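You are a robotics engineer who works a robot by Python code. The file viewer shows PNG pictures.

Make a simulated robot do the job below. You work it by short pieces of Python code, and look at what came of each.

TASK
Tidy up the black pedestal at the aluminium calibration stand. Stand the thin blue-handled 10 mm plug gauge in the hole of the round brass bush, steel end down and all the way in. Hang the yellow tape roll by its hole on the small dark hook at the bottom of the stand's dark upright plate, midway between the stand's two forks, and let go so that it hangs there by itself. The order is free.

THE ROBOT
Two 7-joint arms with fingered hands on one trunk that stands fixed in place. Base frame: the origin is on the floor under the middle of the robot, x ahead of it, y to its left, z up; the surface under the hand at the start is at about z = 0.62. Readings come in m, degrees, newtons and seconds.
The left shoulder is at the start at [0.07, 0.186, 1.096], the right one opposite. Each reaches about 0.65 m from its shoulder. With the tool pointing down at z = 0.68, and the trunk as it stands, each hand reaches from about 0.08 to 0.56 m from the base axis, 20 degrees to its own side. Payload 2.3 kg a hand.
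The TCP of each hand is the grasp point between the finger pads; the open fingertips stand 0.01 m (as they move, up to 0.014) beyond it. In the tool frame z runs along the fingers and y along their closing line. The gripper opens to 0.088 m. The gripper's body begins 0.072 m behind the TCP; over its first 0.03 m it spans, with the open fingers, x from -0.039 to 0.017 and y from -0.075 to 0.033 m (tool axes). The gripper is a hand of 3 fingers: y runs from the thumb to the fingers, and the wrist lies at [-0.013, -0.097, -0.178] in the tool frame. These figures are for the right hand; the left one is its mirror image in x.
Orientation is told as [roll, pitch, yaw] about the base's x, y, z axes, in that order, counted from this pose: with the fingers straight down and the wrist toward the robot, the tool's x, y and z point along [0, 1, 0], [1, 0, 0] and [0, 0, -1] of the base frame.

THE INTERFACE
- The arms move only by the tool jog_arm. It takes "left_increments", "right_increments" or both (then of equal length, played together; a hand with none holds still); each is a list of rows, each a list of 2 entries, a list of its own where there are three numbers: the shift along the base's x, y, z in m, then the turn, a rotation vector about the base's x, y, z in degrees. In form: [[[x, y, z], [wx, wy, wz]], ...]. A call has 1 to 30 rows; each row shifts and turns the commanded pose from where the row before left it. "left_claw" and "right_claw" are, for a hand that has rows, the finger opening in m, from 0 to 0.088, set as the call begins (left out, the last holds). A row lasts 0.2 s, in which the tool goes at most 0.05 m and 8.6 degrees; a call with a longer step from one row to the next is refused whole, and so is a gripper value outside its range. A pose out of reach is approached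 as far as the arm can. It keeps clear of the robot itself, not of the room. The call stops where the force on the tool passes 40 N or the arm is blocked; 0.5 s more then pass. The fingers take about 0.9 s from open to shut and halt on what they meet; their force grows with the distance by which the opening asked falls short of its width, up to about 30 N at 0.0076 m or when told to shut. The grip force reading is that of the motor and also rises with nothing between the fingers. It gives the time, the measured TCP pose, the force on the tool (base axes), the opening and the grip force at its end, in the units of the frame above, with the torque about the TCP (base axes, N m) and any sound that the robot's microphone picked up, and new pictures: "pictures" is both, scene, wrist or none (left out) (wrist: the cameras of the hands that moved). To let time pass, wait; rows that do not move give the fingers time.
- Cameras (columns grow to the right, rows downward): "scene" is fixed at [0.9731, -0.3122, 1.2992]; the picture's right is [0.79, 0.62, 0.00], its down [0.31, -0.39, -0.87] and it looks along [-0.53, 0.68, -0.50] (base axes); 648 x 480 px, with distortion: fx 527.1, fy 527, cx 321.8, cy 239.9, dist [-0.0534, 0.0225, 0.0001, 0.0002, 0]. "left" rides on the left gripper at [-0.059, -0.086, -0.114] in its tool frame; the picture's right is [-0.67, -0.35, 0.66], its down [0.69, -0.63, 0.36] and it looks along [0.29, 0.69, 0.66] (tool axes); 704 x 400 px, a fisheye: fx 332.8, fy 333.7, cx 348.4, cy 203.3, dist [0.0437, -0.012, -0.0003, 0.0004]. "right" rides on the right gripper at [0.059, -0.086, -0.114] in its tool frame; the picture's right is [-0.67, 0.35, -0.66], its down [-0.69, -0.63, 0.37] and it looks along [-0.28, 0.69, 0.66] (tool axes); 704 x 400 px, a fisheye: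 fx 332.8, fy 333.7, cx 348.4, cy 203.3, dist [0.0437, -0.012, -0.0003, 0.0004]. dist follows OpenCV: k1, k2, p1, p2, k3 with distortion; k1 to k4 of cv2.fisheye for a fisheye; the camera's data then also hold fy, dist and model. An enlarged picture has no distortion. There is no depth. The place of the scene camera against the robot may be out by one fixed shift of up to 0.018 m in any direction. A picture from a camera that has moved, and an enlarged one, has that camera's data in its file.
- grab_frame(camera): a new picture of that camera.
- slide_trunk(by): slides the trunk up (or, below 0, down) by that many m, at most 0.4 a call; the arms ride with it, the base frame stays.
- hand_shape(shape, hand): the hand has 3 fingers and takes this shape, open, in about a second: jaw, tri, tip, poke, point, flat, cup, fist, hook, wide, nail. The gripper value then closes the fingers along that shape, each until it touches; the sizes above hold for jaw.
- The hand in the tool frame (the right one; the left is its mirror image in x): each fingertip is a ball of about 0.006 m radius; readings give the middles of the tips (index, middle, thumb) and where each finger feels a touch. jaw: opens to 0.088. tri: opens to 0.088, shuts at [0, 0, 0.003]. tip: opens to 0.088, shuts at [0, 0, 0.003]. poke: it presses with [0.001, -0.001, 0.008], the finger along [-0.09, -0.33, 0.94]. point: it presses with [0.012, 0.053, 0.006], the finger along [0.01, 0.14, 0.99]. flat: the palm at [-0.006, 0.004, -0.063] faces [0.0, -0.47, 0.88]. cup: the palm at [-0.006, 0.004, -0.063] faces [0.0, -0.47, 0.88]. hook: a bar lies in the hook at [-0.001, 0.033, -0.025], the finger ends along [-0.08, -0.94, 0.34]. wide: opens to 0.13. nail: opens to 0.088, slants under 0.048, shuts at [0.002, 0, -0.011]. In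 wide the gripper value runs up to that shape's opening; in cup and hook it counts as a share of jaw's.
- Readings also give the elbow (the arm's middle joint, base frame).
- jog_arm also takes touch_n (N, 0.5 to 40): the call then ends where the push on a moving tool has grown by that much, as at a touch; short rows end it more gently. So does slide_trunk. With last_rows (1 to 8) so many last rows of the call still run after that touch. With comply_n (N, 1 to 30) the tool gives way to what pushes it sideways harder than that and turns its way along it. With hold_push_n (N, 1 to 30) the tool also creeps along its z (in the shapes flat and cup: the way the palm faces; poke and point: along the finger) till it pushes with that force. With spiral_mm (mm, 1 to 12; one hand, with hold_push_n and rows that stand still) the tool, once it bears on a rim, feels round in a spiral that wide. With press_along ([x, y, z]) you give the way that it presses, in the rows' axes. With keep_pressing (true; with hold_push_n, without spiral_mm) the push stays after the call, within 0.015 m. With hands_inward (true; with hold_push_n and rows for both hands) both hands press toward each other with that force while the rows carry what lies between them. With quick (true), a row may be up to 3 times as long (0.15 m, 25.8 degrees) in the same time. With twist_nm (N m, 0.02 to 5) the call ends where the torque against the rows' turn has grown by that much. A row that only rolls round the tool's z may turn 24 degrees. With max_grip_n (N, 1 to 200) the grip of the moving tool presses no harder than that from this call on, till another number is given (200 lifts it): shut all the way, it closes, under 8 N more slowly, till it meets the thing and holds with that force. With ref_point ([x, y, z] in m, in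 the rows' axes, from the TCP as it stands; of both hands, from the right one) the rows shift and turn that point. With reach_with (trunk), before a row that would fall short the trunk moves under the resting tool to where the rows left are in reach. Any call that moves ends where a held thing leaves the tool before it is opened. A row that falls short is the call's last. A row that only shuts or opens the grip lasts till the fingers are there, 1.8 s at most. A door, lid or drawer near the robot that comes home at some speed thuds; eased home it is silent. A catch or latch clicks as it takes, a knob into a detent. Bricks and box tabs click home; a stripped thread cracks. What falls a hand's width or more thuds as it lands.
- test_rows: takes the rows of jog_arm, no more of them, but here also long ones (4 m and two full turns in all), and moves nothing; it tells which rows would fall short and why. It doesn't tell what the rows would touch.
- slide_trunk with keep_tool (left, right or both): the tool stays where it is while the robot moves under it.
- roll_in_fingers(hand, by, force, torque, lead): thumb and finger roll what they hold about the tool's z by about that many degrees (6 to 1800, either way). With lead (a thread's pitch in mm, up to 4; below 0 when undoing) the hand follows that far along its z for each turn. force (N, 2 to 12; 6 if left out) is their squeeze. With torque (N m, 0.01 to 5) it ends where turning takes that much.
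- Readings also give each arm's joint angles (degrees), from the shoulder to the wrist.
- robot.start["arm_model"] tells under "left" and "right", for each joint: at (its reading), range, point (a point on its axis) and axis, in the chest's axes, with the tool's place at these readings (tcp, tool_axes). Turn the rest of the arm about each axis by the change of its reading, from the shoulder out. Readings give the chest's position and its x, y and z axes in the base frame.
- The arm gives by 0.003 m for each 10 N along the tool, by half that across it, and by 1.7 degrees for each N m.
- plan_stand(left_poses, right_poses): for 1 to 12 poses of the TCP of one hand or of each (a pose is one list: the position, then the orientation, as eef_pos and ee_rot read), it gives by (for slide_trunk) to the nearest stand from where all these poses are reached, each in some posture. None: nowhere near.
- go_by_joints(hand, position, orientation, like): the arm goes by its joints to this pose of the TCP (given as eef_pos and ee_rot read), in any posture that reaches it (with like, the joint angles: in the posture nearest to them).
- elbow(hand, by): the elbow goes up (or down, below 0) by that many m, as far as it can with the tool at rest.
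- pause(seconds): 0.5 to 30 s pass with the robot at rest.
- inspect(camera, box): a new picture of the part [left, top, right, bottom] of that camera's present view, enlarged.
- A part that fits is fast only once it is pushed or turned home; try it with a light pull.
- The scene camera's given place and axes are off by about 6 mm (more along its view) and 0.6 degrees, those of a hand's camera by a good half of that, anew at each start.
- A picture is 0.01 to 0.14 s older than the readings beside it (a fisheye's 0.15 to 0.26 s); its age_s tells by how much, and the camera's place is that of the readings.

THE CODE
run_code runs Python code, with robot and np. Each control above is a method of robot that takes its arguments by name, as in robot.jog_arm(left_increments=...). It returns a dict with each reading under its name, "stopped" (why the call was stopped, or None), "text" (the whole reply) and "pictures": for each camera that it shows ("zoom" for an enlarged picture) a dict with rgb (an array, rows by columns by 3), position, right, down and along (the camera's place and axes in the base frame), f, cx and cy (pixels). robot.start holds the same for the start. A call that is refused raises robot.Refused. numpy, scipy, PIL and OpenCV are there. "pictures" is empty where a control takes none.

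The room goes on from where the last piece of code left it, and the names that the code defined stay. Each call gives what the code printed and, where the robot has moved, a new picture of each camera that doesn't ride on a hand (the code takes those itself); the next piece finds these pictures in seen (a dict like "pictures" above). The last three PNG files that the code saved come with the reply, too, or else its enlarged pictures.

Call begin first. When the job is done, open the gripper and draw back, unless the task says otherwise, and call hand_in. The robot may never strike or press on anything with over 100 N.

Request:
begin()

```text
The code runs in /workdir/runs/start0.
clock: 0.0
left_eef_pos: [0.3228, 0.2991, 1.0392]
left_ee_rot: [0.0, 0.0, 0.0]
left_wrist_force: [0.2, -0.1, -0.6]
left_torque: [0.01, -0.03, 0.01]
left_gripper_width: 0.0874
left_finger_force: 0.1
left_shape: jaw
left_fingertips: [[-0.0045, 0.0494, 0.0022], [0.0085, 0.0501, 0.0028], [-0.0001, -0.05, 0.0]]
left_joint angles: [162.4, -18.9, -57.9, 129.4, -107.3, 56.0, 84.4]
left_elbow: [0.1484, 0.1288, 1.3046]
right_eef_pos: [0.4665, 0.007, 1.0302]
right_ee_rot: [0.0, 0.1, -0.1]
right_wrist_force: [0.3, 1.1, -0.3]
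right_torque: [-0.01, 0.01, 0.0]
right_gripper_width: 0.0875
right_finger_force: 0.1
right_shape: jaw
right_fingertips: [[0.0045, 0.0489, 0.0023], [-0.009, 0.0498, 0.0028], [0.0012, -0.0503, 0.0014]]
right_joint angles: [132.2, 4.1, 59.9, 81.9, 100.3, 61.5, -106.1]
right_elbow: [0.2465, -0.1815, 1.2437]
trunk travel left (down, up): [-0.654, 0.186]
chest position: [0.0041, 0.0008, 1.0964]
chest axes: [[1.0, 0.0, -0.0042], [0.0, 1.0, -0.0012], [0.0042, 0.0012, 1.0]]
at 0 s; pictures: scene
```

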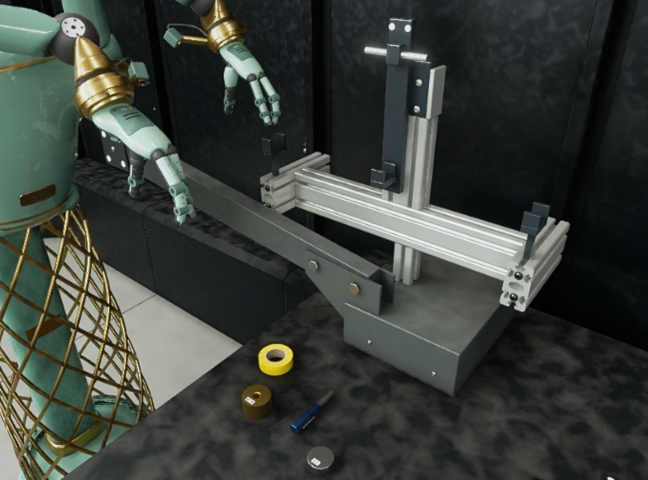

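```python
from PIL import Image
import json
print(robot.start.keys())
print({k:v for k,v in robot.start['pictures']['scene'].items() if k!='rgb'})
print(robot.start['arm_model'])
def save(p,name):
    Image.fromarray(np.asarray(p['rgb']).astype(np.uint8)).save(name)
r=robot.inspect(camera='scene',box=[220,330,380,480]); z1=r['pictures']['zoom']; save(z1,'z1.png')
print({k:v for k,v in z1.items() if k!='rgb'}, z1['rgb'].shape)
r=robot.inspect(camera='scene',box=[340,130,440,210]); z2=r['pictures']['zoom']; save(z2,'z2.png')
L=robot.grab_frame(camera='left')['pictures']['left']
R=robot.grab_frame(camera='right')['pictures']['right']
print({k:v for k,v in R.items() if k!='rgb'})
Image.fromarray(np.vstack([L['rgb'],R['rgb']])).save('lr.png')
```

```text
dict_keys(['stopped', 'text', 'clock', 'left_eef_pos', 'left_ee_rot', 'left_wrist_force', 'left_torque', 'left_gripper_width', 'left_finger_force', 'left_shape', 'left_fingertips', 'left_joint angles', 'left_elbow', 'right_eef_pos', 'right_ee_rot', 'right_wrist_force', 'right_torque', 'right_gripper_width', 'right_finger_force', 'right_shape', 'right_fingertips', 'right_joint angles', 'right_elbow', 'trunk travel left (down, up)', 'chest position', 'chest axes', 'pictures', 'arm_model'])
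{'position': array([ 0.9731, -0.3122,  1.2992]), 'right': array([0.7865, 0.6176, 0.    ]), 'down': array([ 0.3098, -0.3945, -0.8651]), 'along': array([-0.5343,  0.6804, -0.5016]), 'f': 527.1, 'cx': 321.8, 'cy': 239.9, 'fy': 527.0, 'dist': array([-0.0534,  0.0225,  0.0001,  0.0002,  0.    ]), 'model': 'radial', 'age_s': 0.066}
{'left': {'at': [162.38, -18.9, -57.91, 129.38, -107.28, 55.99, 84.42], 'range': [[-66.0, 170.0], [-23.0, 147.0], [-147.0, 147.0], [2.0, 144.0], [-164.0, 164.0], [-115.0, 115.0], [-172.0, 172.0]], 'point': [[0.0654, 0.1309, 0.0002], [0.0654, 0.1846, 0.0002], [0.0848, 0.1623, 0.0622], [0.1436, 0.1287, 0.2091], [0.1759, 0.1904, 0.1934], [0.2155, 0.309, 0.1228], [0.249, 0.3091, 0.0791]], 'axis': [[0.0, -1.0, -0.0012], [-0.9544, -0.0004, 0.2987], [-0.2826, 0.325, -0.9025], [-0.7571, 0.5022, 0.4179], [-0.276, -0.8256, 0.4921], [-0.7903, -0.0965, -0.6051], [-0.6079, -0.0009, 0.7941]], 'slides': [False, False, False, False, False, False, False], 'tcp': [0.3137, 0.2965, -0.0543], 'tool_axes': [[0.0001, 1.0, 0.0013], [1.0, -0.0001, 0.0076], [0.0076, 0.0013, -1.0]]}, 'right': {'at': [132.25, 4.07, 59.91, 81.93, 100.3, 61.47, -106.12], 'range': [[-66.0, 170.0], [-23.0, 147.0], [-147.0, 147.0], [2.0, 144.0], [-164.0, 164.0], [-115.0, 115.0], [-172.0, 172.0]], 'point': [[0.0654, -0.1335, -0.0002], [0.0654, -0.1873, -0.0002], [0.1159, -0.1922, 0.046], [0.2425, -0.1838, 0.1464], [0.2907, -0.1311, 0.1473], [0.3601, -0.0098, 0.1144], [0.3935, -0.0097, 0.0707]], 'axis': [[0.0, -1.0, -0.0012], [0.6755, 0.0009, -0.7374], [0.7355, -0.0717, 0.6737], [-0.5583, 0.4992, 0.6626], [0.4833, 0.8449, -0.2294], [-0.7633, 0.2783, -0.583], [0.6075, 0.0021, -0.7943]], 'slides': [False, False, False, False, False, False, False], 'tcp': [0.4583, 0.0034, -0.0627], 'tool_axes': [[-0.0008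, 1.0, 0.0021], [1.0, 0.0007, 0.0072], [0.0072, 0.0021, -1.0]]}}
{'position': array([ 0.9731, -0.3122,  1.2992]), 'right': array([0.7865, 0.6176, 0.    ]), 'down': array([ 0.3098, -0.3945, -0.8651]), 'along': array([-0.5343,  0.6804, -0.5016]), 'f': 1660.1, 'cx': 393.5, 'cy': -284.4, 'age_s': 0.066} (481, 648, 3)
{'position': array([0.382 , 0.0642, 1.1439]), 'right': array([ 0.3503, -0.6694,  0.6551]), 'down': array([-0.6295, -0.6861, -0.3646]), 'along': array([ 0.6936, -0.2847, -0.6617]), 'f': 332.8, 'cx': 348.4, 'cy': 203.3, 'fy': 333.7, 'dist': array([ 0.0437, -0.012 , -0.0003,  0.0004]), 'model': 'fisheye', 'age_s': 0.204}
at 0 s; pictures: z1.png, z2.png, lr.png
```

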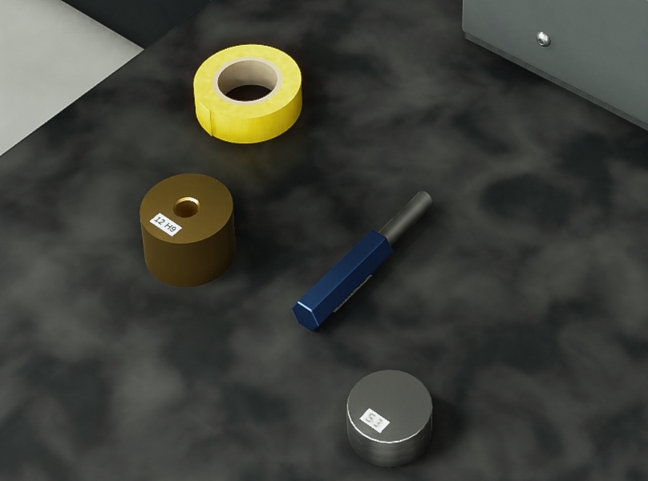

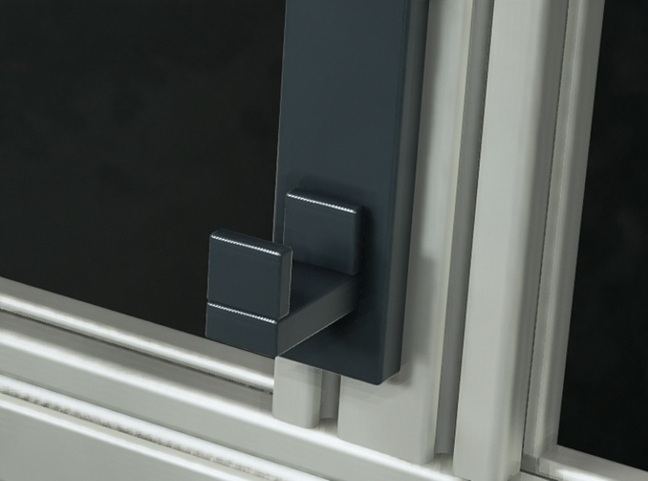

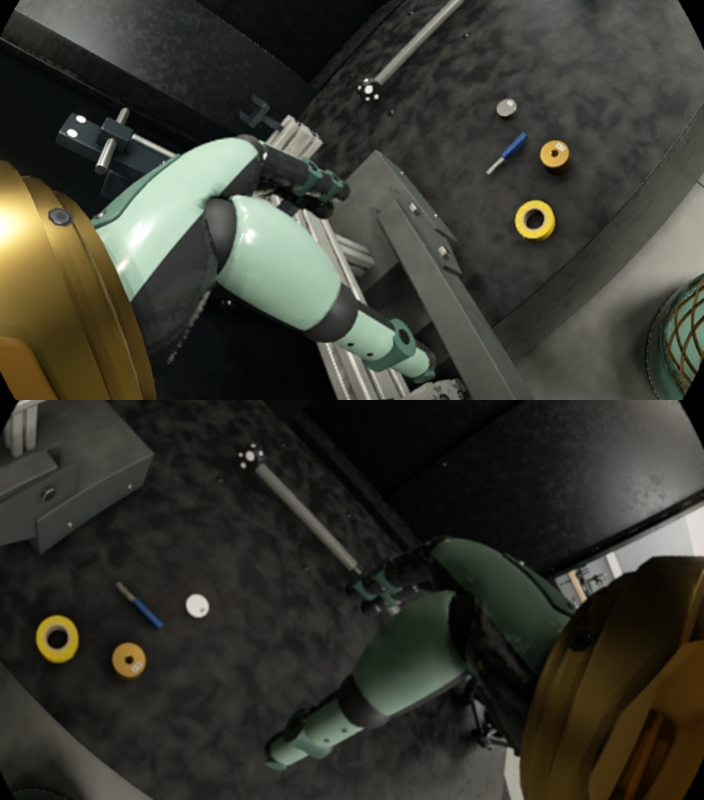

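```python
import cv2
from scipy.spatial.transform import Rotation as Rot
np.set_printoptions(precision=4,suppress=True)
def ray(p,uv):
    uv=np.array(uv,float)
    K=np.array([[p['f'],0,p['cx']],[0,p.get('fy',p['f']),p['cy']],[0,0,1]])
    m=p.get('model')
    if m=='fisheye':
        n=cv2.fisheye.undistortPoints(uv.reshape(1,1,2),K,np.array(p['dist'],float)).ravel()
    elif m=='radial':
        n=cv2.undistortPoints(uv.reshape(1,1,2),K,np.array(p['dist'],float)).ravel()
    else:
        n=np.array([(uv[0]-p['cx'])/p['f'],(uv[1]-p['cy'])/p.get('fy',p['f'])])
    d=n[0]*np.array(p['right'])+n[1]*np.array(p['down'])+np.array(p['along'])
    return np.array(p['position'],float),d/np.linalg.norm(d)
def proj(p,X):
    X=np.atleast_2d(np.array(X,float))-np.array(p['position'])
    c=np.stack([X@p['right'],X@p['down'],X@p['along']],1)
    K=np.array([[p['f'],0,p['cx']],[0,p.get('fy',p['f']),p['cy']],[0,0,1]])
    m=p.get('model')
    if m=='fisheye':
        r=np.hypot(c[:,0],c[:,1]); th=np.arctan2(r,c[:,2]); k=p['dist']
        td=th*(1+k[0]*th**2+k[1]*th**4+k[2]*th**6+k[3]*th**8)
        s=td/np.maximum(r,1e-12)
        return np.stack([K[0,0]*c[:,0]*s+K[0,2],K[1,1]*c[:,1]*s+K[1,2]],1)
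    elif m=='radial':
        return cv2.projectPoints(c,np.zeros(3),np.zeros(3),K,np.array(p['dist'],float))[0].reshape(-1,2)
    return np.stack([K[0,0]*c[:,0]/c[:,2]+K[0,2],K[1,1]*c[:,1]/c[:,2]+K[1,2]],1)
def onz(p,uv,z):
    o,d=ray(p,uv); return o+d*(z-o[2])/d[2]
def tri(*obs):
    A=np.zeros((3,3));b=np.zeros(3);rs=[]
    for p,uv in obs:
        o,d=ray(p,uv);M=np.eye(3)-np.outer(d,d);A+=M;b+=M@o;rs.append((o,M))
    X=np.linalg.solve(A,b)
    return X,[round(float(np.linalg.norm(M@(X-o))),4) for o,M in rs]
S0=robot.start['pictures']['scene']
print('bush',tri((z1,(187,207)),(L,(554.5,153)),(R,(129,260))))
print('tape',tri((z1,(247,80)),(L,(535,219)),(R,(57,238))))
print('disc',tri((z1,(389,405)),(L,(507,107)),(R,(197,205))))
print('g tip',tri((z1,(426,197)),(L,(488,173)),(R,(118,184))))
print('g end',tri((z1,(305,316)),(L,(525,135)),(R,(161,226))))
r=robot.inspect(camera='right',box=[20,150,230,300]); zr=r['pictures']['zoom']; save(zr,'zr.png')
r=robot.inspect(camera='left',box=[450,80,620,260]); zl=r['pictures']['zoom']; save(zl,'zl.png')
r=robot.inspect(camera='scene',box=[240,0,600,320]); z3=r['pictures']['zoom']; save(z3,'z3.png')
```

```text
bush (array([0.5041, 0.1006, 0.648 ]), [0.0072, 0.0071, 0.0015])
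tape (array([0.4535, 0.2007, 0.6332]), [0.0073, 0.0073, 0.0007])
disc (array([0.6541, 0.0804, 0.6342]), [0.0064, 0.0077, 0.0029])
g tip (array([0.5852, 0.1998, 0.6242]), [0.0069, 0.0059, 0.0017])
g end (array([0.5854, 0.1008, 0.6251]), [0.0059, 0.0066, 0.0017])
at 0 s; pictures: zr.png, zl.png, z3.png
```

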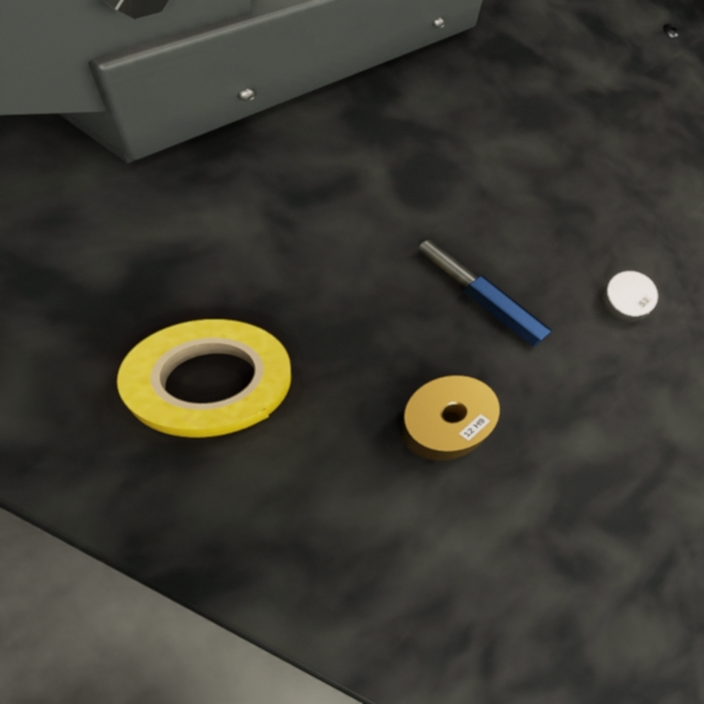

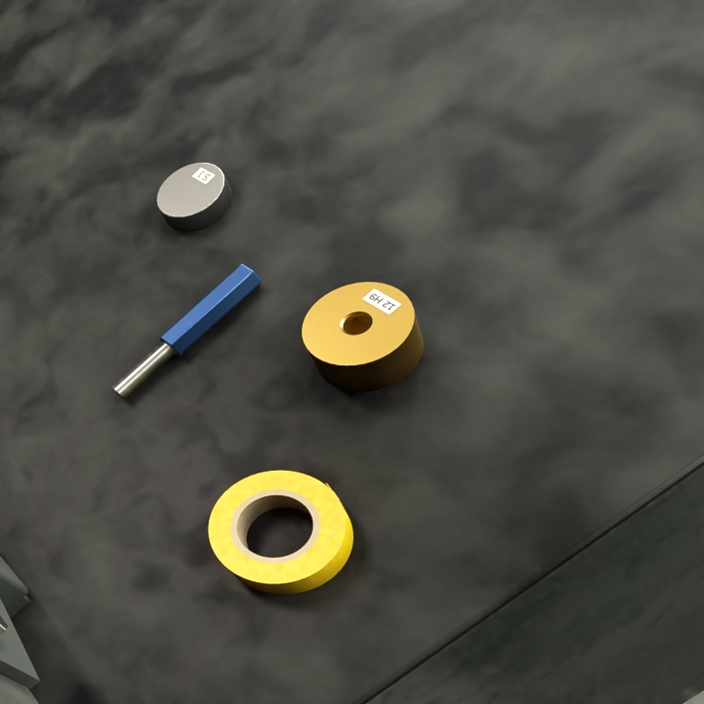

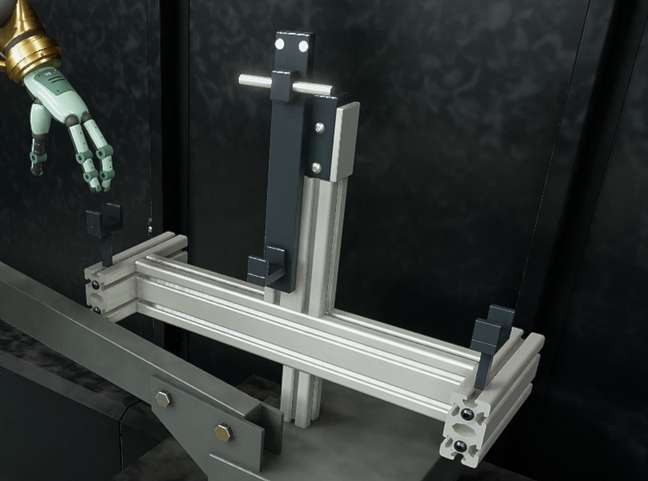

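```python
print('bolt1',tri((z3,(279,45)),(L,(70,133))), tri((z3,(279,45)),(L,(81,120))))
print('bolt2',tri((z3,(303,46)),(L,(70,133))), tri((z3,(303,46)),(L,(81,120))))
print('base corner',tri((S0,(458,355)),(L,(379,151)),(R,(153,54))))
print('hexbolt1',tri((S0,(354,288)),(L,(414,209)),(R,(48,94))))
print('hexbolt2',tri((S0,(313,265)),(L,(442,250))))
print('rod ends',tri((z3,(240,79)),(L,(101,168))),tri((z3,(333,92)),(L,(127,110))))
print('rfork',tri((z3,(493,330)),(L,(255,110))))
r=robot.inspect(camera='left',box=[30,70,400,400]); zl2=r['pictures']['zoom']; save(zl2,'zl.png')
r=robot.inspect(camera='left',box=[300,130,600,400]); zl3=r['pictures']['zoom']; save(zl3,'zl3.png')
r=robot.inspect(camera='scene',box=[60,100,420,360]); z4=r['pictures']['zoom']; save(z4,'z3.png')
```

```text
bolt1 (array([0.5251, 0.4312, 1.1834]), [0.0045, 0.0045]) (array([0.5329, 0.4189, 1.1822]), [0.0013, 0.0013])
bolt2 (array([0.5457, 0.4446, 1.1843]), [0.0061, 0.0061]) (array([0.5537, 0.4312, 1.183 ]), [0.0026, 0.0026])
base corner (array([0.7488, 0.3215, 0.7111]), [0.0059, 0.0066, 0.0013])
hexbolt1 (array([0.5427, 0.3237, 0.7546]), [0.0033, 0.0023, 0.0021])
hexbolt2 (array([0.4516, 0.3226, 0.7679]), [0.0021, 0.0021])
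rod ends (array([0.4848, 0.4225, 1.1445]), [0.0025, 0.0025]) (array([0.5983, 0.4202, 1.1444]), [0.0019, 0.0019])
rfork (array([0.8027, 0.4029, 0.9459]), [0.0014, 0.0014])
at 0 s; pictures: zl.png, zl3.png, z3.png
```

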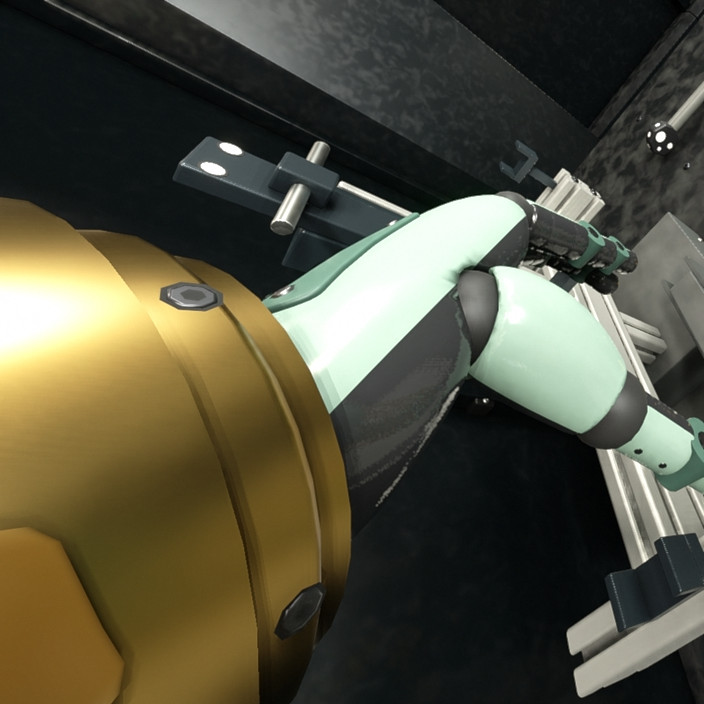

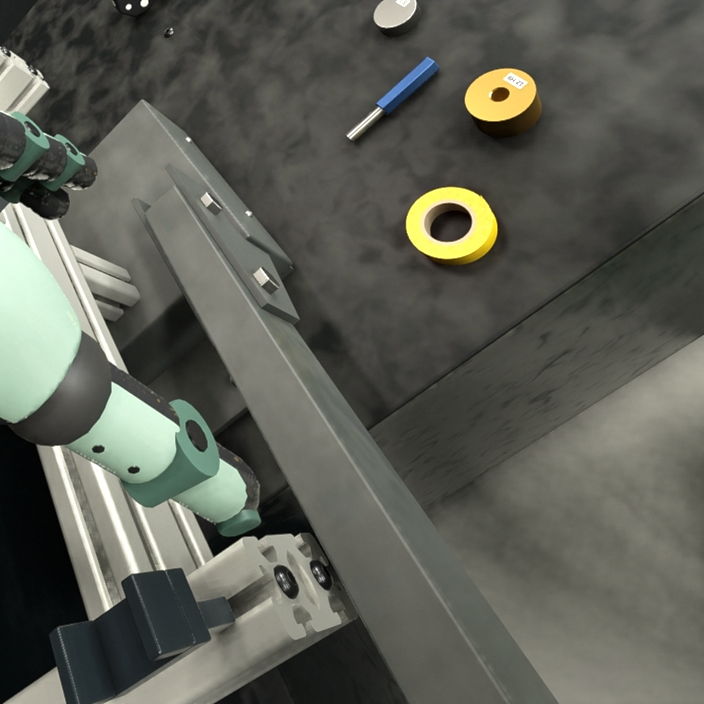

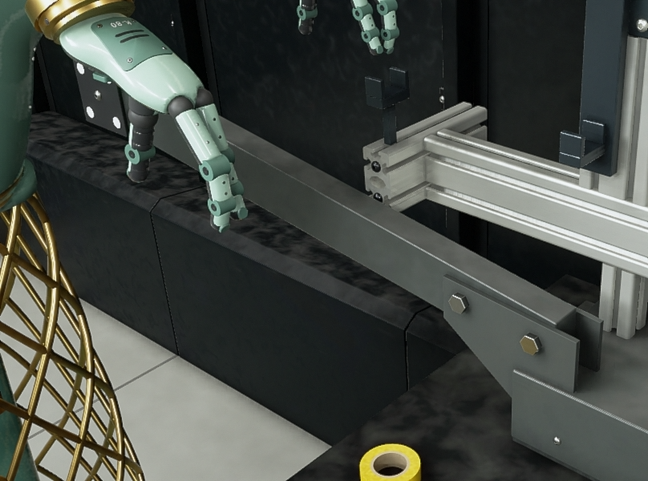

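```python
def onplane(p,uv,ax,val):
    o,d=ray(p,uv); return o+d*(val-o[ax])/d[ax]
for n,uv in dict(plateBL=(279,357),plateBR=(381,384),backTL=(286,195),backTR=(358,212)).items():
    print(n,onplane(z2,uv,1,0.425),onplane(z2,uv,1,0.42))
for y in (0.385,0.39,0.395):
  print(y)
  for n,uv in dict(TL=(210,236),TR=(281,254),ML=(207,303),MR=(278,321),BL=(206,338),BR=(277,357)).items():
    print(n,onplane(z2,uv,1,y))
# tape
for uv in [(194,82),(302,80),(216,80),(278,80),(247,44),(247,116),(247,60),(247,101)]:
    print(uv,onz(z1,uv,0.637))
r=robot.inspect(camera='scene',box=[355,150,415,200]); z2b=r['pictures']['zoom']; save(z2b,'z2.png')
r=robot.inspect(camera='scene',box=[232,335,340,440]); z1b=r['pictures']['zoom']; save(z1b,'z1.png')
```

```text
plateBL [0.5315 0.425  0.9086] [0.5345 0.42   0.9113]
plateBR [0.5663 0.425  0.9099] [0.5691 0.42   0.9126]
backTL [0.5304 0.425  0.9595] [0.5334 0.42   0.9618]
backTR [0.5544 0.425  0.9602] [0.5573 0.42   0.9625]
0.385
TL [0.5307 0.385  0.9599]
TR [0.554  0.385  0.9605]
ML [0.5308 0.385  0.9396]
MR [0.5544 0.385  0.9405]
BL [0.5311 0.385  0.9288]
BR [0.5548 0.385  0.9297]
0.39
TL [0.5275 0.39   0.9574]
TR [0.551  0.39   0.9581]
ML [0.5276 0.39   0.937 ]
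MR [0.5514 0.39   0.9379]
BL [0.5279 0.39   0.9262]
BR [0.5518 0.39   0.927 ]
0.395
TL [0.5243 0.395  0.955 ]
TR [0.548  0.395  0.9556]
ML [0.5245 0.395  0.9344]
MR [0.5484 0.395  0.9354]
BL [0.5247 0.395  0.9235]
BR [0.5488 0.395  0.9244]
(194, 82) [0.4372 0.1842 0.637 ]
(302, 80) [0.485  0.2239 0.637 ]
(216, 80) [0.446  0.1932 0.637 ]
(278, 80) [0.4742 0.2153 0.637 ]
(247, 44) [0.4392 0.2271 0.637 ]
(247, 116) [0.4799 0.1826 0.637 ]
(247, 60) [0.4486 0.2168 0.637 ]
(247, 101) [0.4718 0.1915 0.637 ]
at 0 s; pictures: z2.png, z1.png
```

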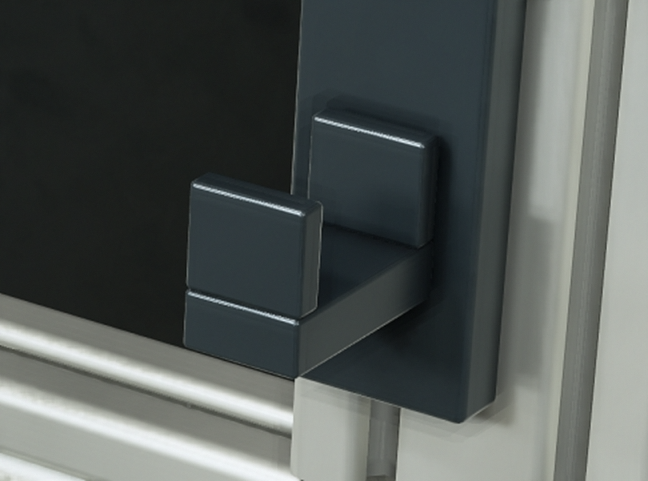

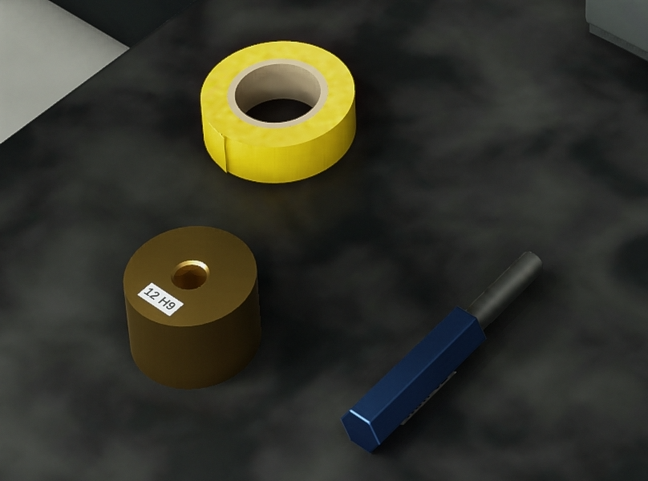

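```python
print('beam top near edge', [onplane(z4,uv,1,0.33) for uv in [(556,325),(400,232),(240,140),(215,125)]])
print('beam in L', [onplane(zl3,uv,1,0.33) for uv in [(300,335),(430,520),(555,700)]])
print('left fork',tri((z4,(372,80)),(zl3,(150,572))),tri((z4,(376,166)),(zl3,(286,580))))
print('pedestal edge',[onz(S0,uv,0.617) for uv in [(70,470),(200,372),(320,295)]])
R0=np.array([[0,1,0],[1,0,0],[0,0,-1]],float).T   # columns: tool axes in base
def Rof(rpy): return Rot.from_euler('xyz',rpy,degrees=True).as_matrix()@R0
def rpyof(Rm): return Rot.from_matrix(Rm@R0.T).as_euler('xyz',degrees=True)
state=dict(robot.start)
def upd(r):
    for k,v in r.items():
        if k not in('pictures',): state[k]=v
    return r
def pose(h): return np.array(state[h+'_eef_pos'],float),Rof(state[h+'_ee_rot'])
def rows_between(p0,R0_,p1,R1_,step=0.03,ang=6,nmin=1):
    dv=Rot.from_matrix(R1_@R0_.T).as_rotvec(degrees=True); dp=np.array(p1)-p0
    n=int(max(nmin,np.ceil(np.linalg.norm(dp)/step),np.ceil(np.linalg.norm(dv)/ang)))
    return [[(dp/n).tolist(),(dv/n).tolist()] for _ in range(n)]
def show(h,r=None):
    s=state
    print(h,'pos',s[h+'_eef_pos'],'rot',s[h+'_ee_rot'],'F',s[h+'_wrist_force'],'w',s[h+'_gripper_width'],'gf',s[h+'_finger_force'],'elb',s[h+'_elbow'],'q',s[h+'_joint angles'],'stop',s['stopped'],'chest',s['chest position'])
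def goto(h,p,rpy=None,Rm=None,step=0.03,ang=6,test=False,**kw):
    p0,Ra=pose(h)
    Rb=Rm if Rm is not None else (Rof(rpy) if rpy is not None else Ra)
    rows=rows_between(p0,Ra,p,Rb,step,ang)
    if test:
        r=robot.test_rows(**{h+'_increments':rows[:30]}); print(r['text']); return r
    while rows:
        r=upd(robot.jog_arm(**{h+'_increments':rows[:30]},**kw)); rows=rows[30:]
        if r['stopped']: break
    show(h); return r
goto('left',[0.40,0.27,1.04],[0,0,40],test=True)
goto('right',[0.44,0.12,1.0],[0,-20,60],test=True)
goto('right',[0.40,-0.2,1.05],[0,0,0],test=True)
```

```text
beam top near edge [array([0.5718, 0.33  , 0.7882]), array([0.3708, 0.33  , 0.8233]), array([0.1178, 0.33  , 0.8628]), array([0.0731, 0.33  , 0.8706])]
beam in L [array([0.4082, 0.33  , 0.7406]), array([0.2772, 0.33  , 0.7573]), array([0.1997, 0.33  , 0.7695])]
left fork (array([0.2875, 0.381 , 0.957 ]), [0.0038, 0.0038]) (array([0.2796, 0.3853, 0.8518]), [0.0053, 0.0053])
pedestal edge [array([ 0.3733, -0.1552,  0.617 ]), array([0.3674, 0.1023, 0.617 ]), array([0.3917, 0.4218, 0.617 ])]
left hand would fall short: row 3, 4, 5, 6, 7 (row 3: the arm would meet the robot's body; short by 0.011 m and 5.0 degrees; another posture of the arm reaches the last pose; with reach_with the robot looks for a place from which the rows are in reach)
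left fingertips at the last pose, as now bent (base frame): [[0.439, 0.296, 1.038], [0.431, 0.308, 1.037], [0.36, 0.236, 1.039]]
every row is in reach
right fingertips at the last pose, as now bent (base frame): [[0.458, 0.161, 1.016], [0.471, 0.155, 1.015], [0.416, 0.077, 0.983]]
every row is in reach
right fingertips at the last pose, as now bent (base frame): [[0.448, -0.197, 1.048], [0.449, -0.211, 1.047], [0.349, -0.203, 1.049]]
at 0 s; pictures: scene
```

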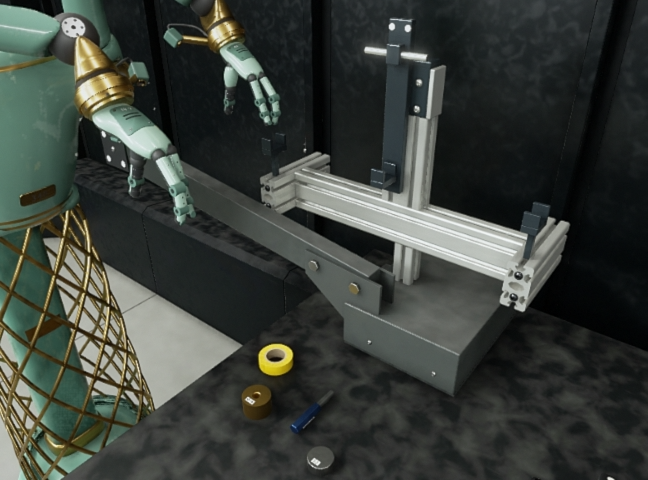

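```python
from scipy.optimize import least_squares
AM=robot.start['arm_model']
CH_R=np.array(robot.start['chest axes'],float).T
def fk(h,q,chest=None):
    m=AM[h]; Rm=np.eye(3); t=np.zeros(3); pts=[]
    for i in range(7):
        a=np.array(m['axis'][i]); a=a/np.linalg.norm(a); p=np.array(m['point'][i])
        pts.append(Rm@p+t)
        Ri=Rot.from_rotvec(a*np.radians(q[i]-m['at'][i])).as_matrix()
        t=Rm@(p-Ri@p)+t; Rm=Rm@Ri
    c=np.array(state['chest position'] if chest is None else chest)
    P=CH_R@(Rm@np.array(m['tcp'])+t)+c
    Rt=CH_R@Rm@np.array(m['tool_axes']).T
    return P,Rt,np.array([CH_R@x+c for x in pts])
for h in('left','right'):
    P,Rt,pts=fk(h,state[h+'_joint angles']); print(P,state[h+'_eef_pos'],rpyof(Rt)); print(pts)
r=goto('right',[0.44,0.12,1.0],[0,-20,60],pictures='wrist')
P,Rt,pts=fk('right',state['right_joint angles']); print(P,rpyof(Rt))
R1=robot.grab_frame(camera='right')['pictures']['right']; save(R1,'r1.png')
print(proj(R1,[[0.542,0.39,0.945],[0.4535,0.2,0.637]]))
```

```text
[0.3175 0.2971 1.0404] [0.3228, 0.2991, 1.0392] [-0.0026 -0.186  -0.0381]
[[0.0695 0.1317 1.0962]
 [0.0695 0.1854 1.0961]
 [0.0891 0.1632 1.1581]
 [0.1485 0.1297 1.3048]
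 [0.1807 0.1914 1.2888]
 [0.2201 0.3099 1.2179]
 [0.2534 0.3099 1.1741]]
[0.4623 0.0038 1.0316] [0.4665, 0.007, 1.0302] [ 0.0701 -0.1278 -0.0394]
[[ 0.0695 -0.1327  1.0961]
 [ 0.0695 -0.1865  1.0962]
 [ 0.1202 -0.1914  1.1421]
 [ 0.2473 -0.1829  1.2418]
 [ 0.2956 -0.1303  1.2425]
 [ 0.3649 -0.0091  1.2092]
 [ 0.3981 -0.0091  1.1653]]
right pos [0.4392, 0.1185, 1.0013] rot [0.0, -20.1, 60.1] F [-0.1, 0.1, 0.4] w 0.0876 gf 0.0 elb [0.2777, -0.2055, 1.1928] q [116.6, 10.3, 64.9, 90.2, 88.7, 17.1, -147.2] stop None chest [0.0043, 0.0008, 1.0964]
[0.4346 0.1158 1.0018] [ -0.1859 -20.3328  60.0858]
[[309.8634 119.6654]
 [128.1322 340.5278]]
at 3 s; pictures: scene, r1.png
```

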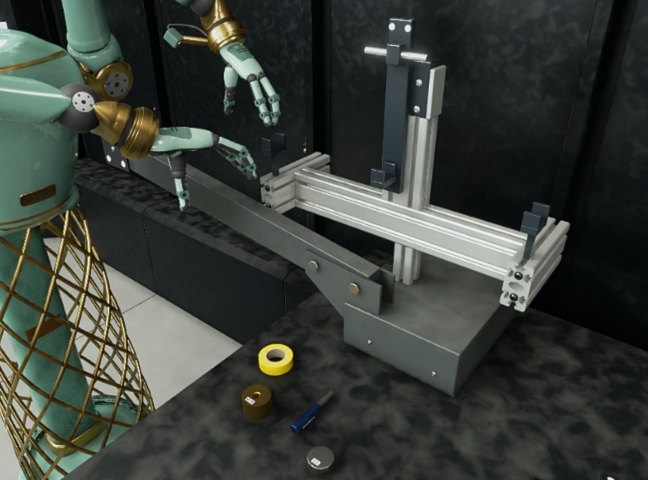

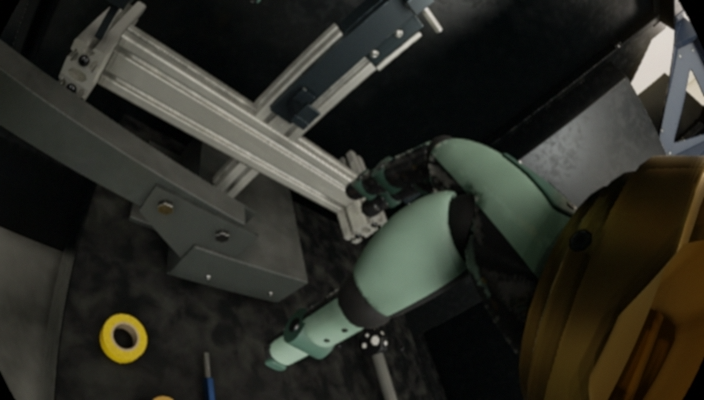

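```python
def zoom(cam,c,half,name=None,gain=1.0):
    u,v=c
    W,H=(648,480) if cam=='scene' else (704,400)
    box=[int(max(0,round(u-half))),int(max(0,round(v-half))),int(min(W,round(u+half))),int(min(H,round(v+half)))]
    z=robot.inspect(camera=cam,box=box)['pictures']['zoom']
    if name:
        im=np.asarray(z['rgb']).astype(float)/255
        Image.fromarray((255*np.clip(im,0,1)**(1/gain)).astype(np.uint8)).save(name)
    return z
hz1=zoom('right',(302,110),35,'a.png',1.8)
tz1=zoom('right',(124,338),35,'b.png')
print({k:v for k,v in hz1.items() if k!='rgb'})
```

```text
{'position': array([0.329 , 0.0443, 1.0784]), 'right': array([ 0.6314, -0.2462,  0.7353]), 'down': array([ 0.3624, -0.7446, -0.5606]), 'along': array([ 0.6855,  0.6205, -0.3809]), 'f': 2626.2, 'cx': 739.1, 'cy': 1121.6, 'age_s': 0.192}
at 3 s; pictures: a.png, b.png
```

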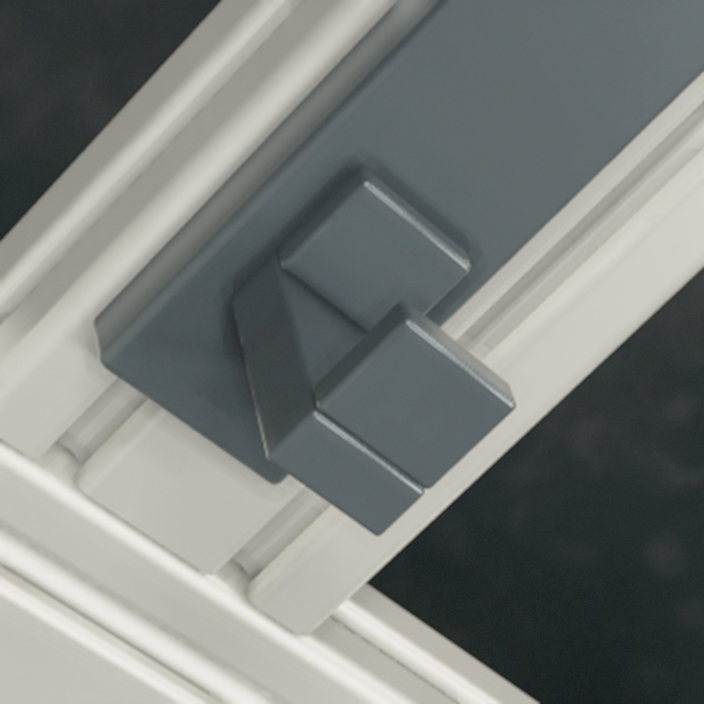

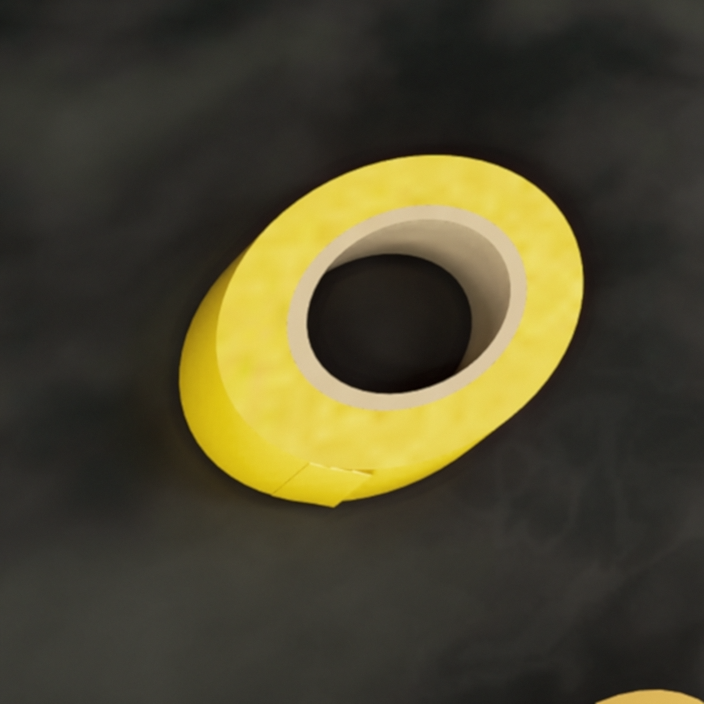

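```python
def hookpts(v):
    xc,y0,z0,w,ta,H,tl,yb,yp,yaw=v[:10]
    d=dict(BL=(-w/2,0,0),BR=(w/2,0,0),ML=(-w/2,0,ta),MR=(w/2,0,ta),TL=(-w/2,0,H),TR=(w/2,0,H),TLb=(-w/2,tl,H),TRb=(w/2,tl,H),
      bTL=(-w/2,yb,H),bTR=(w/2,yb,H),bBL=(-w/2,yb,ta),bBR=(w/2,yb,ta),aBL=(-w/2,yp,0),aBR=(w/2,yp,0))
    Rz=Rot.from_euler('z',yaw).as_matrix()
    return {k:Rz@np.array(p)+[xc,y0,z0] for k,p in d.items()}
obsH=[(hz1,dict(BL=(270,461),BR=(380,535),ML=(314,408),MR=(424,489),TL=(408,316),TR=(516,405),TLb=(402,301),bTL=(366,180),bTR=(471,266),bBL=(279,266),aBL=(232,300))),
      (z2b,dict(BL=(184,346),BR=(297,378),ML=(186,290),MR=(299,321),TL=(191,182),TR=(305,213),TRb=(323,203),bTL=(313,115),bTR=(425,146),bBR=(418,248),aBR=(428,297)))]
def res(v):
    P=hookpts(v); out=[]
    for i,(p,o) in enumerate(obsH):
        sh=v[10:13] if i==1 else 0
        for k,uv in o.items(): out+=list(proj(p,P[k]-sh)[0]-uv)
    return np.r_[out,v[10:13]/0.008]
s=least_squares(res,[0.542,0.385,0.93,0.0235,0.011,0.031,0.007,0.035,0.04,0,0,0,0],x_scale=0.01)
print(s.x,np.abs(s.fun).max())
# tape
def circfit(P):
    P=np.array(P)[:,:2]; A=np.c_[2*P,np.ones(len(P))]; c=np.linalg.lstsq(A,(P**2).sum(1),rcond=None)[0]
    r=np.sqrt(c[2]+c[0]**2+c[1]**2); return c[:2],2*r,np.abs(np.linalg.norm(P-c[:2],axis=1)-r).max()
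for z in (0.635,0.64):
  print(circfit([onz(tz1,uv,z) for uv in [(436,155),(583,280),(216,345),(300,203),(530,181),(550,370),(260,440)]]))
  print(circfit([onz(tz1,uv,z) for uv in [(307,322),(428,220),(511,290),(390,394),(340,257),(480,355)]]))
for z in (0.612,0.616,0.62):
  print(z,circfit([onz(tz1,uv,z) for uv in [(179,378),(200,445),(265,494),(200,305),(390,488)]]),circfit([onz(tz1,uv,z) for uv in [(328,272),(390,254),(445,272),(472,322),(463,365)]]))
```

```text
[ 0.5362  0.3913  0.9276  0.0236  0.0111  0.0315  0.0052  0.04    0.0446
  0.0022 -0.0016 -0.0014  0.0023] 4.178434825558725
(array([0.4499, 0.2053]), np.float64(0.06208986123107514), np.float64(0.0005681325655012767))
(array([0.4501, 0.2053]), np.float64(0.034494264119543414), np.float64(0.0001598043650557282))
(array([0.4485, 0.2035]), np.float64(0.061389704924905114), np.float64(0.0005617260187535979))
(array([0.4487, 0.2035]), np.float64(0.03410528955797643), np.float64(0.00015800233116686907))
0.612 (array([0.4503, 0.2063]), np.float64(0.06147011785365396), np.float64(0.0002553627038551949)) (array([0.4508, 0.2059]), np.float64(0.03600428407802925), np.float64(0.00025033508312929595))
0.616 (array([0.4492, 0.2049]), np.float64(0.06094292987892602), np.float64(0.0002531726292080254)) (array([0.4497, 0.2045]), np.float64(0.03569549948044174), np.float64(0.0002481881270165673))
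0.62 (array([0.4482, 0.2035]), np.float64(0.06041574190419151), np.float64(0.0002509825545633608)) (array([0.4487, 0.2031]), np.float64(0.03538671488284479), np.float64(0.00024604117090214206))
at 3 s; pictures: none, as the robot has not moved
```

```python
def rod(a,th):
    K=np.array([[0,-a[2],a[1]],[a[2],0,-a[0]],[-a[1],a[0],0]]); return np.eye(3)+np.sin(th)*K+(1-np.cos(th))*K@K
_AX={h:[np.array(a)/np.linalg.norm(a) for a in AM[h]['axis']] for h in AM}
_PT={h:[np.array(a) for a in AM[h]['point']] for h in AM}
def fkf(h,q,cz=1.0964):
    m=AM[h]; Rm=np.eye(3); t=np.zeros(3); pts=[]; axs=[]
    for i in range(7):
        a=_AX[h][i]; p=_PT[h][i]; pts.append(Rm@p+t); axs.append(Rm@a)
        Ri=rod(a,np.radians(q[i]-m['at'][i])); t=Rm@(p-Ri@p)+t; Rm=Rm@Ri
    c=np.array([0.0041+0.005,0.0008+0.002,cz-0.001])
    return CH_R@(Rm@np.array(m['tcp'])+t)+c, CH_R@Rm@np.array(m['tool_axes']).T, np.array(pts)@CH_R.T+c, np.array(axs)@CH_R.T
def ik(h,P,Rt,q0,cz=1.0964,it=100):
    q=np.array(q0,float); rg=np.array(AM[h]['range'])
    for _ in range(it):
        p,Rm,pts,axs=fkf(h,q,cz)
        e=np.r_[P-p,0.2*Rot.from_matrix(Rt@Rm.T).as_rotvec()]
        if np.linalg.norm(e)<3e-4: return q,True
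        J=np.vstack([np.cross(axs,p-pts).T,0.2*axs.T])
        act=np.ones(7)
        for k in range(3):
            Ja=J*act
            dq=np.degrees(Ja.T@np.linalg.solve(Ja@Ja.T+1e-4*np.eye(6),e))
            bad=((q<=rg[:,0]+1e-6)&(dq<0))|((q>=rg[:,1]-1e-6)&(dq>0))
            if not bad.any(): break
            act[bad]=0
        dq*=min(1,15/max(1e-9,np.abs(dq).max()))
        q=np.clip(q+dq,rg[:,0],rg[:,1])
    return q,False
rng=np.random.default_rng(0)
def allik(h,P,rpy,cz=1.0964,n=40):
    Rt=Rof(rpy) if np.ndim(rpy)==1 else rpy; rg=np.array(AM[h]['range']); out=[]
    for _ in range(n):
        q,ok=ik(h,np.array(P,float),Rt,rng.uniform(rg[:,0],rg[:,1]),cz,60)
        if ok and all(np.abs(q-o).max()>35 for o in out): out.append(q)
    out.sort(key=lambda q:q[2])
    for q in out: print('   ',np.round(q),'elbow',np.round(fkf(h,q,cz)[2][3],3))
    return out
for nm,P,rpy,cz in [('tape',(0.45,0.204,0.628),(0,0,0),1.08),('hook55',(0.536,0.397,0.94),(35,0,0),1.0964),('hook0',(0.536,0.41,0.927),(85,0,0),1.0964),('gauge',(0.585,0.13,0.626),(0,0,0),0.89)]:
    print(nm); allik('left',P,rpy,cz)
```

```text
tape
    [ 72. -15. -35.  68. -16.  32.  51.] elbow [0.281 0.139 0.99 ]
    [  74.  -12.  -28.   68.  164.  -31. -137.] elbow [0.286 0.152 0.997]
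    [78.  5. -0. 68. -9. 27.  5.] elbow [0.293 0.207 1.009]
    [ 69.  28.  42.  68.   8.  27. -56.] elbow [0.264 0.281 0.988]
    [  50.   36.   82.   68. -164.  -31.   83.] elbow [0.224 0.305 0.949]
    [  38.   36.  104.   68.   17.   34. -116.] elbow [0.201 0.304 0.926]
hook55
    [ -60.  139. -147.   72. -110.  -44.   34.] elbow [0.242 0.328 1.168]
    [  60.   -0. -147.   72.  -34.   73.  130.] elbow [0.282 0.2   0.997]
    [ -62.  137. -142.   72.   67.   46. -147.] elbow [0.24  0.333 1.162]
    [ 87. -16. -94.  72. 113. -46. -75.] elbow [0.3   0.145 1.086]
    [ 90. -17. -89.  72. -71.  43. 103.] elbow [0.3   0.144 1.097]
    [ 115.   -6.  -45.   72. -107.   15.  102.] elbow [0.29  0.179 1.175]
    [119.  -1. -35.  72.  47.  -9. -61.] elbow [0.284 0.196 1.189]
    [123.   8. -21.  72. -42.  -9.  15.] elbow [0.275 0.226 1.201]
    [ 126.   17.   -8.   72.  103.   17. -143.] elbow [0.265 0.256 1.204]
    [126.  23.   1.  72. -88. -24.  40.] elbow [0.258 0.276 1.201]
    [ 120.   40.   32.   72.   70.   43. -145.] elbow [0.242 0.326 1.169]
    [ 100.   51.   72.   72.   53.   60. -157.] elbow [0.233 0.352 1.117]
    [  80.   51.  106.   72. -141.  -70.   13.] elbow [0.233 0.353 1.074]
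    [  73.   50.  119.   72.   34.   73. -172.] elbow [0.234 0.348 1.057]
hook0
    [  43.  -12. -145.   66.   82.  -30.  -22.] elbow [0.243 0.152 0.943]
    [  58.  -23. -112.   66. -154.   14. -172.] elbow [0.264 0.118 0.985]
    [ 87. -19. -53.  66. -87. -32.  78.] elbow [0.296 0.129 1.072]
    [  98.   -6.  -23.   66.   69.   51. -106.] elbow [0.304 0.174 1.107]
    [  97.   24.   28.   67. -149.  -76.   51.] elbow [0.289 0.27  1.101]
    [  67.   39.   95.   66.  -11.   81. -161.] elbow [0.253 0.312 1.02 ]
    [ 47.  31. 135.  66. 144. -73.   1.] elbow [0.235 0.291 0.968]
gauge
    [  60.  -18. -147.   45.  -32.   60.  171.] elbow [0.276 0.127 0.797]
    [  61.  -18. -147.   45.  148.  -60.   -9.] elbow [0.276 0.127 0.797]
    [ 99. -14. -20.  45.  33. -20. -10.] elbow [0.299 0.14  0.901]
    [ 99.   1.  19.  45. -48. -23.  35.] elbow [0.304 0.184 0.902]
    [  96.    6.   35.   45.  110.   28. -137.] elbow [0.304 0.199 0.893]
    [  86.   14.   69.   45. -103.  -42.   44.] elbow [0.301 0.222 0.864]
    [  70.   14.  113.   45. -136.  -56.   33.] elbow [0.291 0.221 0.82 ]
    [  66.   12.  124.   45.   36.   59. -150.] elbow [0.289 0.215 0.81 ]
at 3 s; pictures: none, as the robot has not moved
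```

```python
r=goto('right',[0.40,-0.2,1.05],[0,0,0])
goto('left',[0.44,0.24,1.0],[0,0,0],test=True)
r=goto('left',[0.44,0.24,1.0],[0,0,0])
goto('left',[0.47,0.28,1.0],[10,-10,30],test=True)
goto('left',[0.45,0.204,0.75],[0,0,0],test=True)
L1=robot.grab_frame(camera='left')['pictures']['left']; save(L1,'a.png')
```

```text
right pos [0.3988, -0.2003, 1.0489] rot [0.2, -0.2, 0.1] F [0.2, -0.5, -0.4] w 0.0876 gf 0.0 elb [0.1465, -0.3613, 1.2231] q [155.4, 54.2, 45.9, 119.2, 94.9, 64.3, -122.4] stop None chest [0.0037, -0.0008, 1.0965]
every row is in reach
left fingertips at the last pose, as now bent (base frame): [[0.487, 0.236, 0.999], [0.488, 0.25, 0.998], [0.388, 0.241, 1.0]]
left pos [0.437, 0.2412, 1.0008] rot [0.1, 0.1, 0.0] F [-0.1, 0.0, -0.1] w 0.0876 gf 0.0 elb [0.1901, 0.1417, 1.2859] q [152.5, -14.0, -30.1, 111.0, -103.1, 33.9, 104.0] stop None chest [0.0047, -0.0002, 1.0962]
left hand would fall short: row 5, 6 (row 5: the arm would meet the robot's body; short by 0.004 m and 3.0 degrees; another posture of the arm reaches the last pose; with reach_with the robot looks for a place from which the rows are in reach)
left fingertips at the last pose, as now bent (base frame): [[0.516, 0.3, 1.006], [0.509, 0.313, 1.007], [0.429, 0.256, 0.99]]
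every row is in reach
left fingertips at the last pose, as now bent (base frame): [[0.5, 0.199, 0.748], [0.501, 0.213, 0.747], [0.401, 0.204, 0.748]]
at 9 s; pictures: scene, a.png
```

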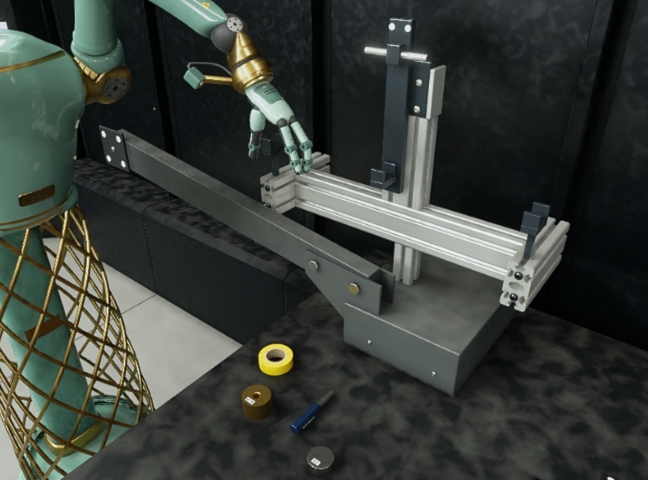

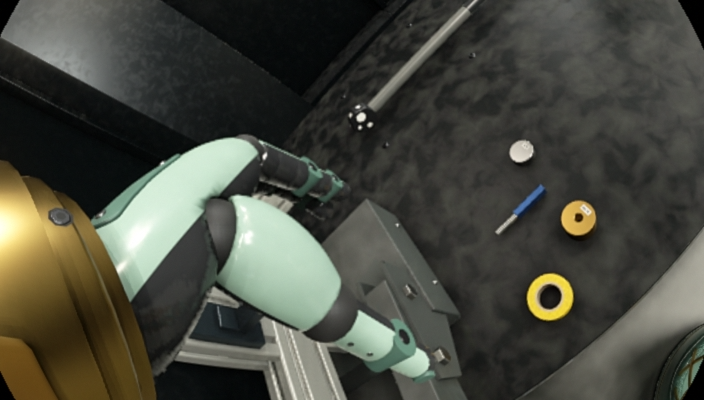

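```python
hz2=zoom('left',(228,320),35,'a.png',1.8)
tz2=zoom('left',(550,297),35,'b.png')
bz2=zoom('left',(550,205),62,'c.png')
goto('left',[0.53,0.33,0.98],[35,0,0],test=True)
goto('left',[0.53,0.30,0.95],[80,0,0],test=True)
```

```text
every row is in reach
left fingertips at the last pose, as now bent (base frame): [[0.58, 0.327, 0.975], [0.581, 0.339, 0.982], [0.481, 0.33, 0.979]]
left hand would fall short: row 5, 6, 7, 8, 9, 10, 11, 12, 13, 14 (row 5: the arm would meet the robot's body; short by 0.004 m and 3.0 degrees; another posture of the arm reaches the last pose; with reach_with the robot looks for a place from which the rows are in reach)
left fingertips at the last pose, as now bent (base frame): [[0.58, 0.301, 0.945], [0.581, 0.304, 0.959], [0.481, 0.301, 0.95]]
at 9 s; pictures: scene, a.png, b.png, c.png
```

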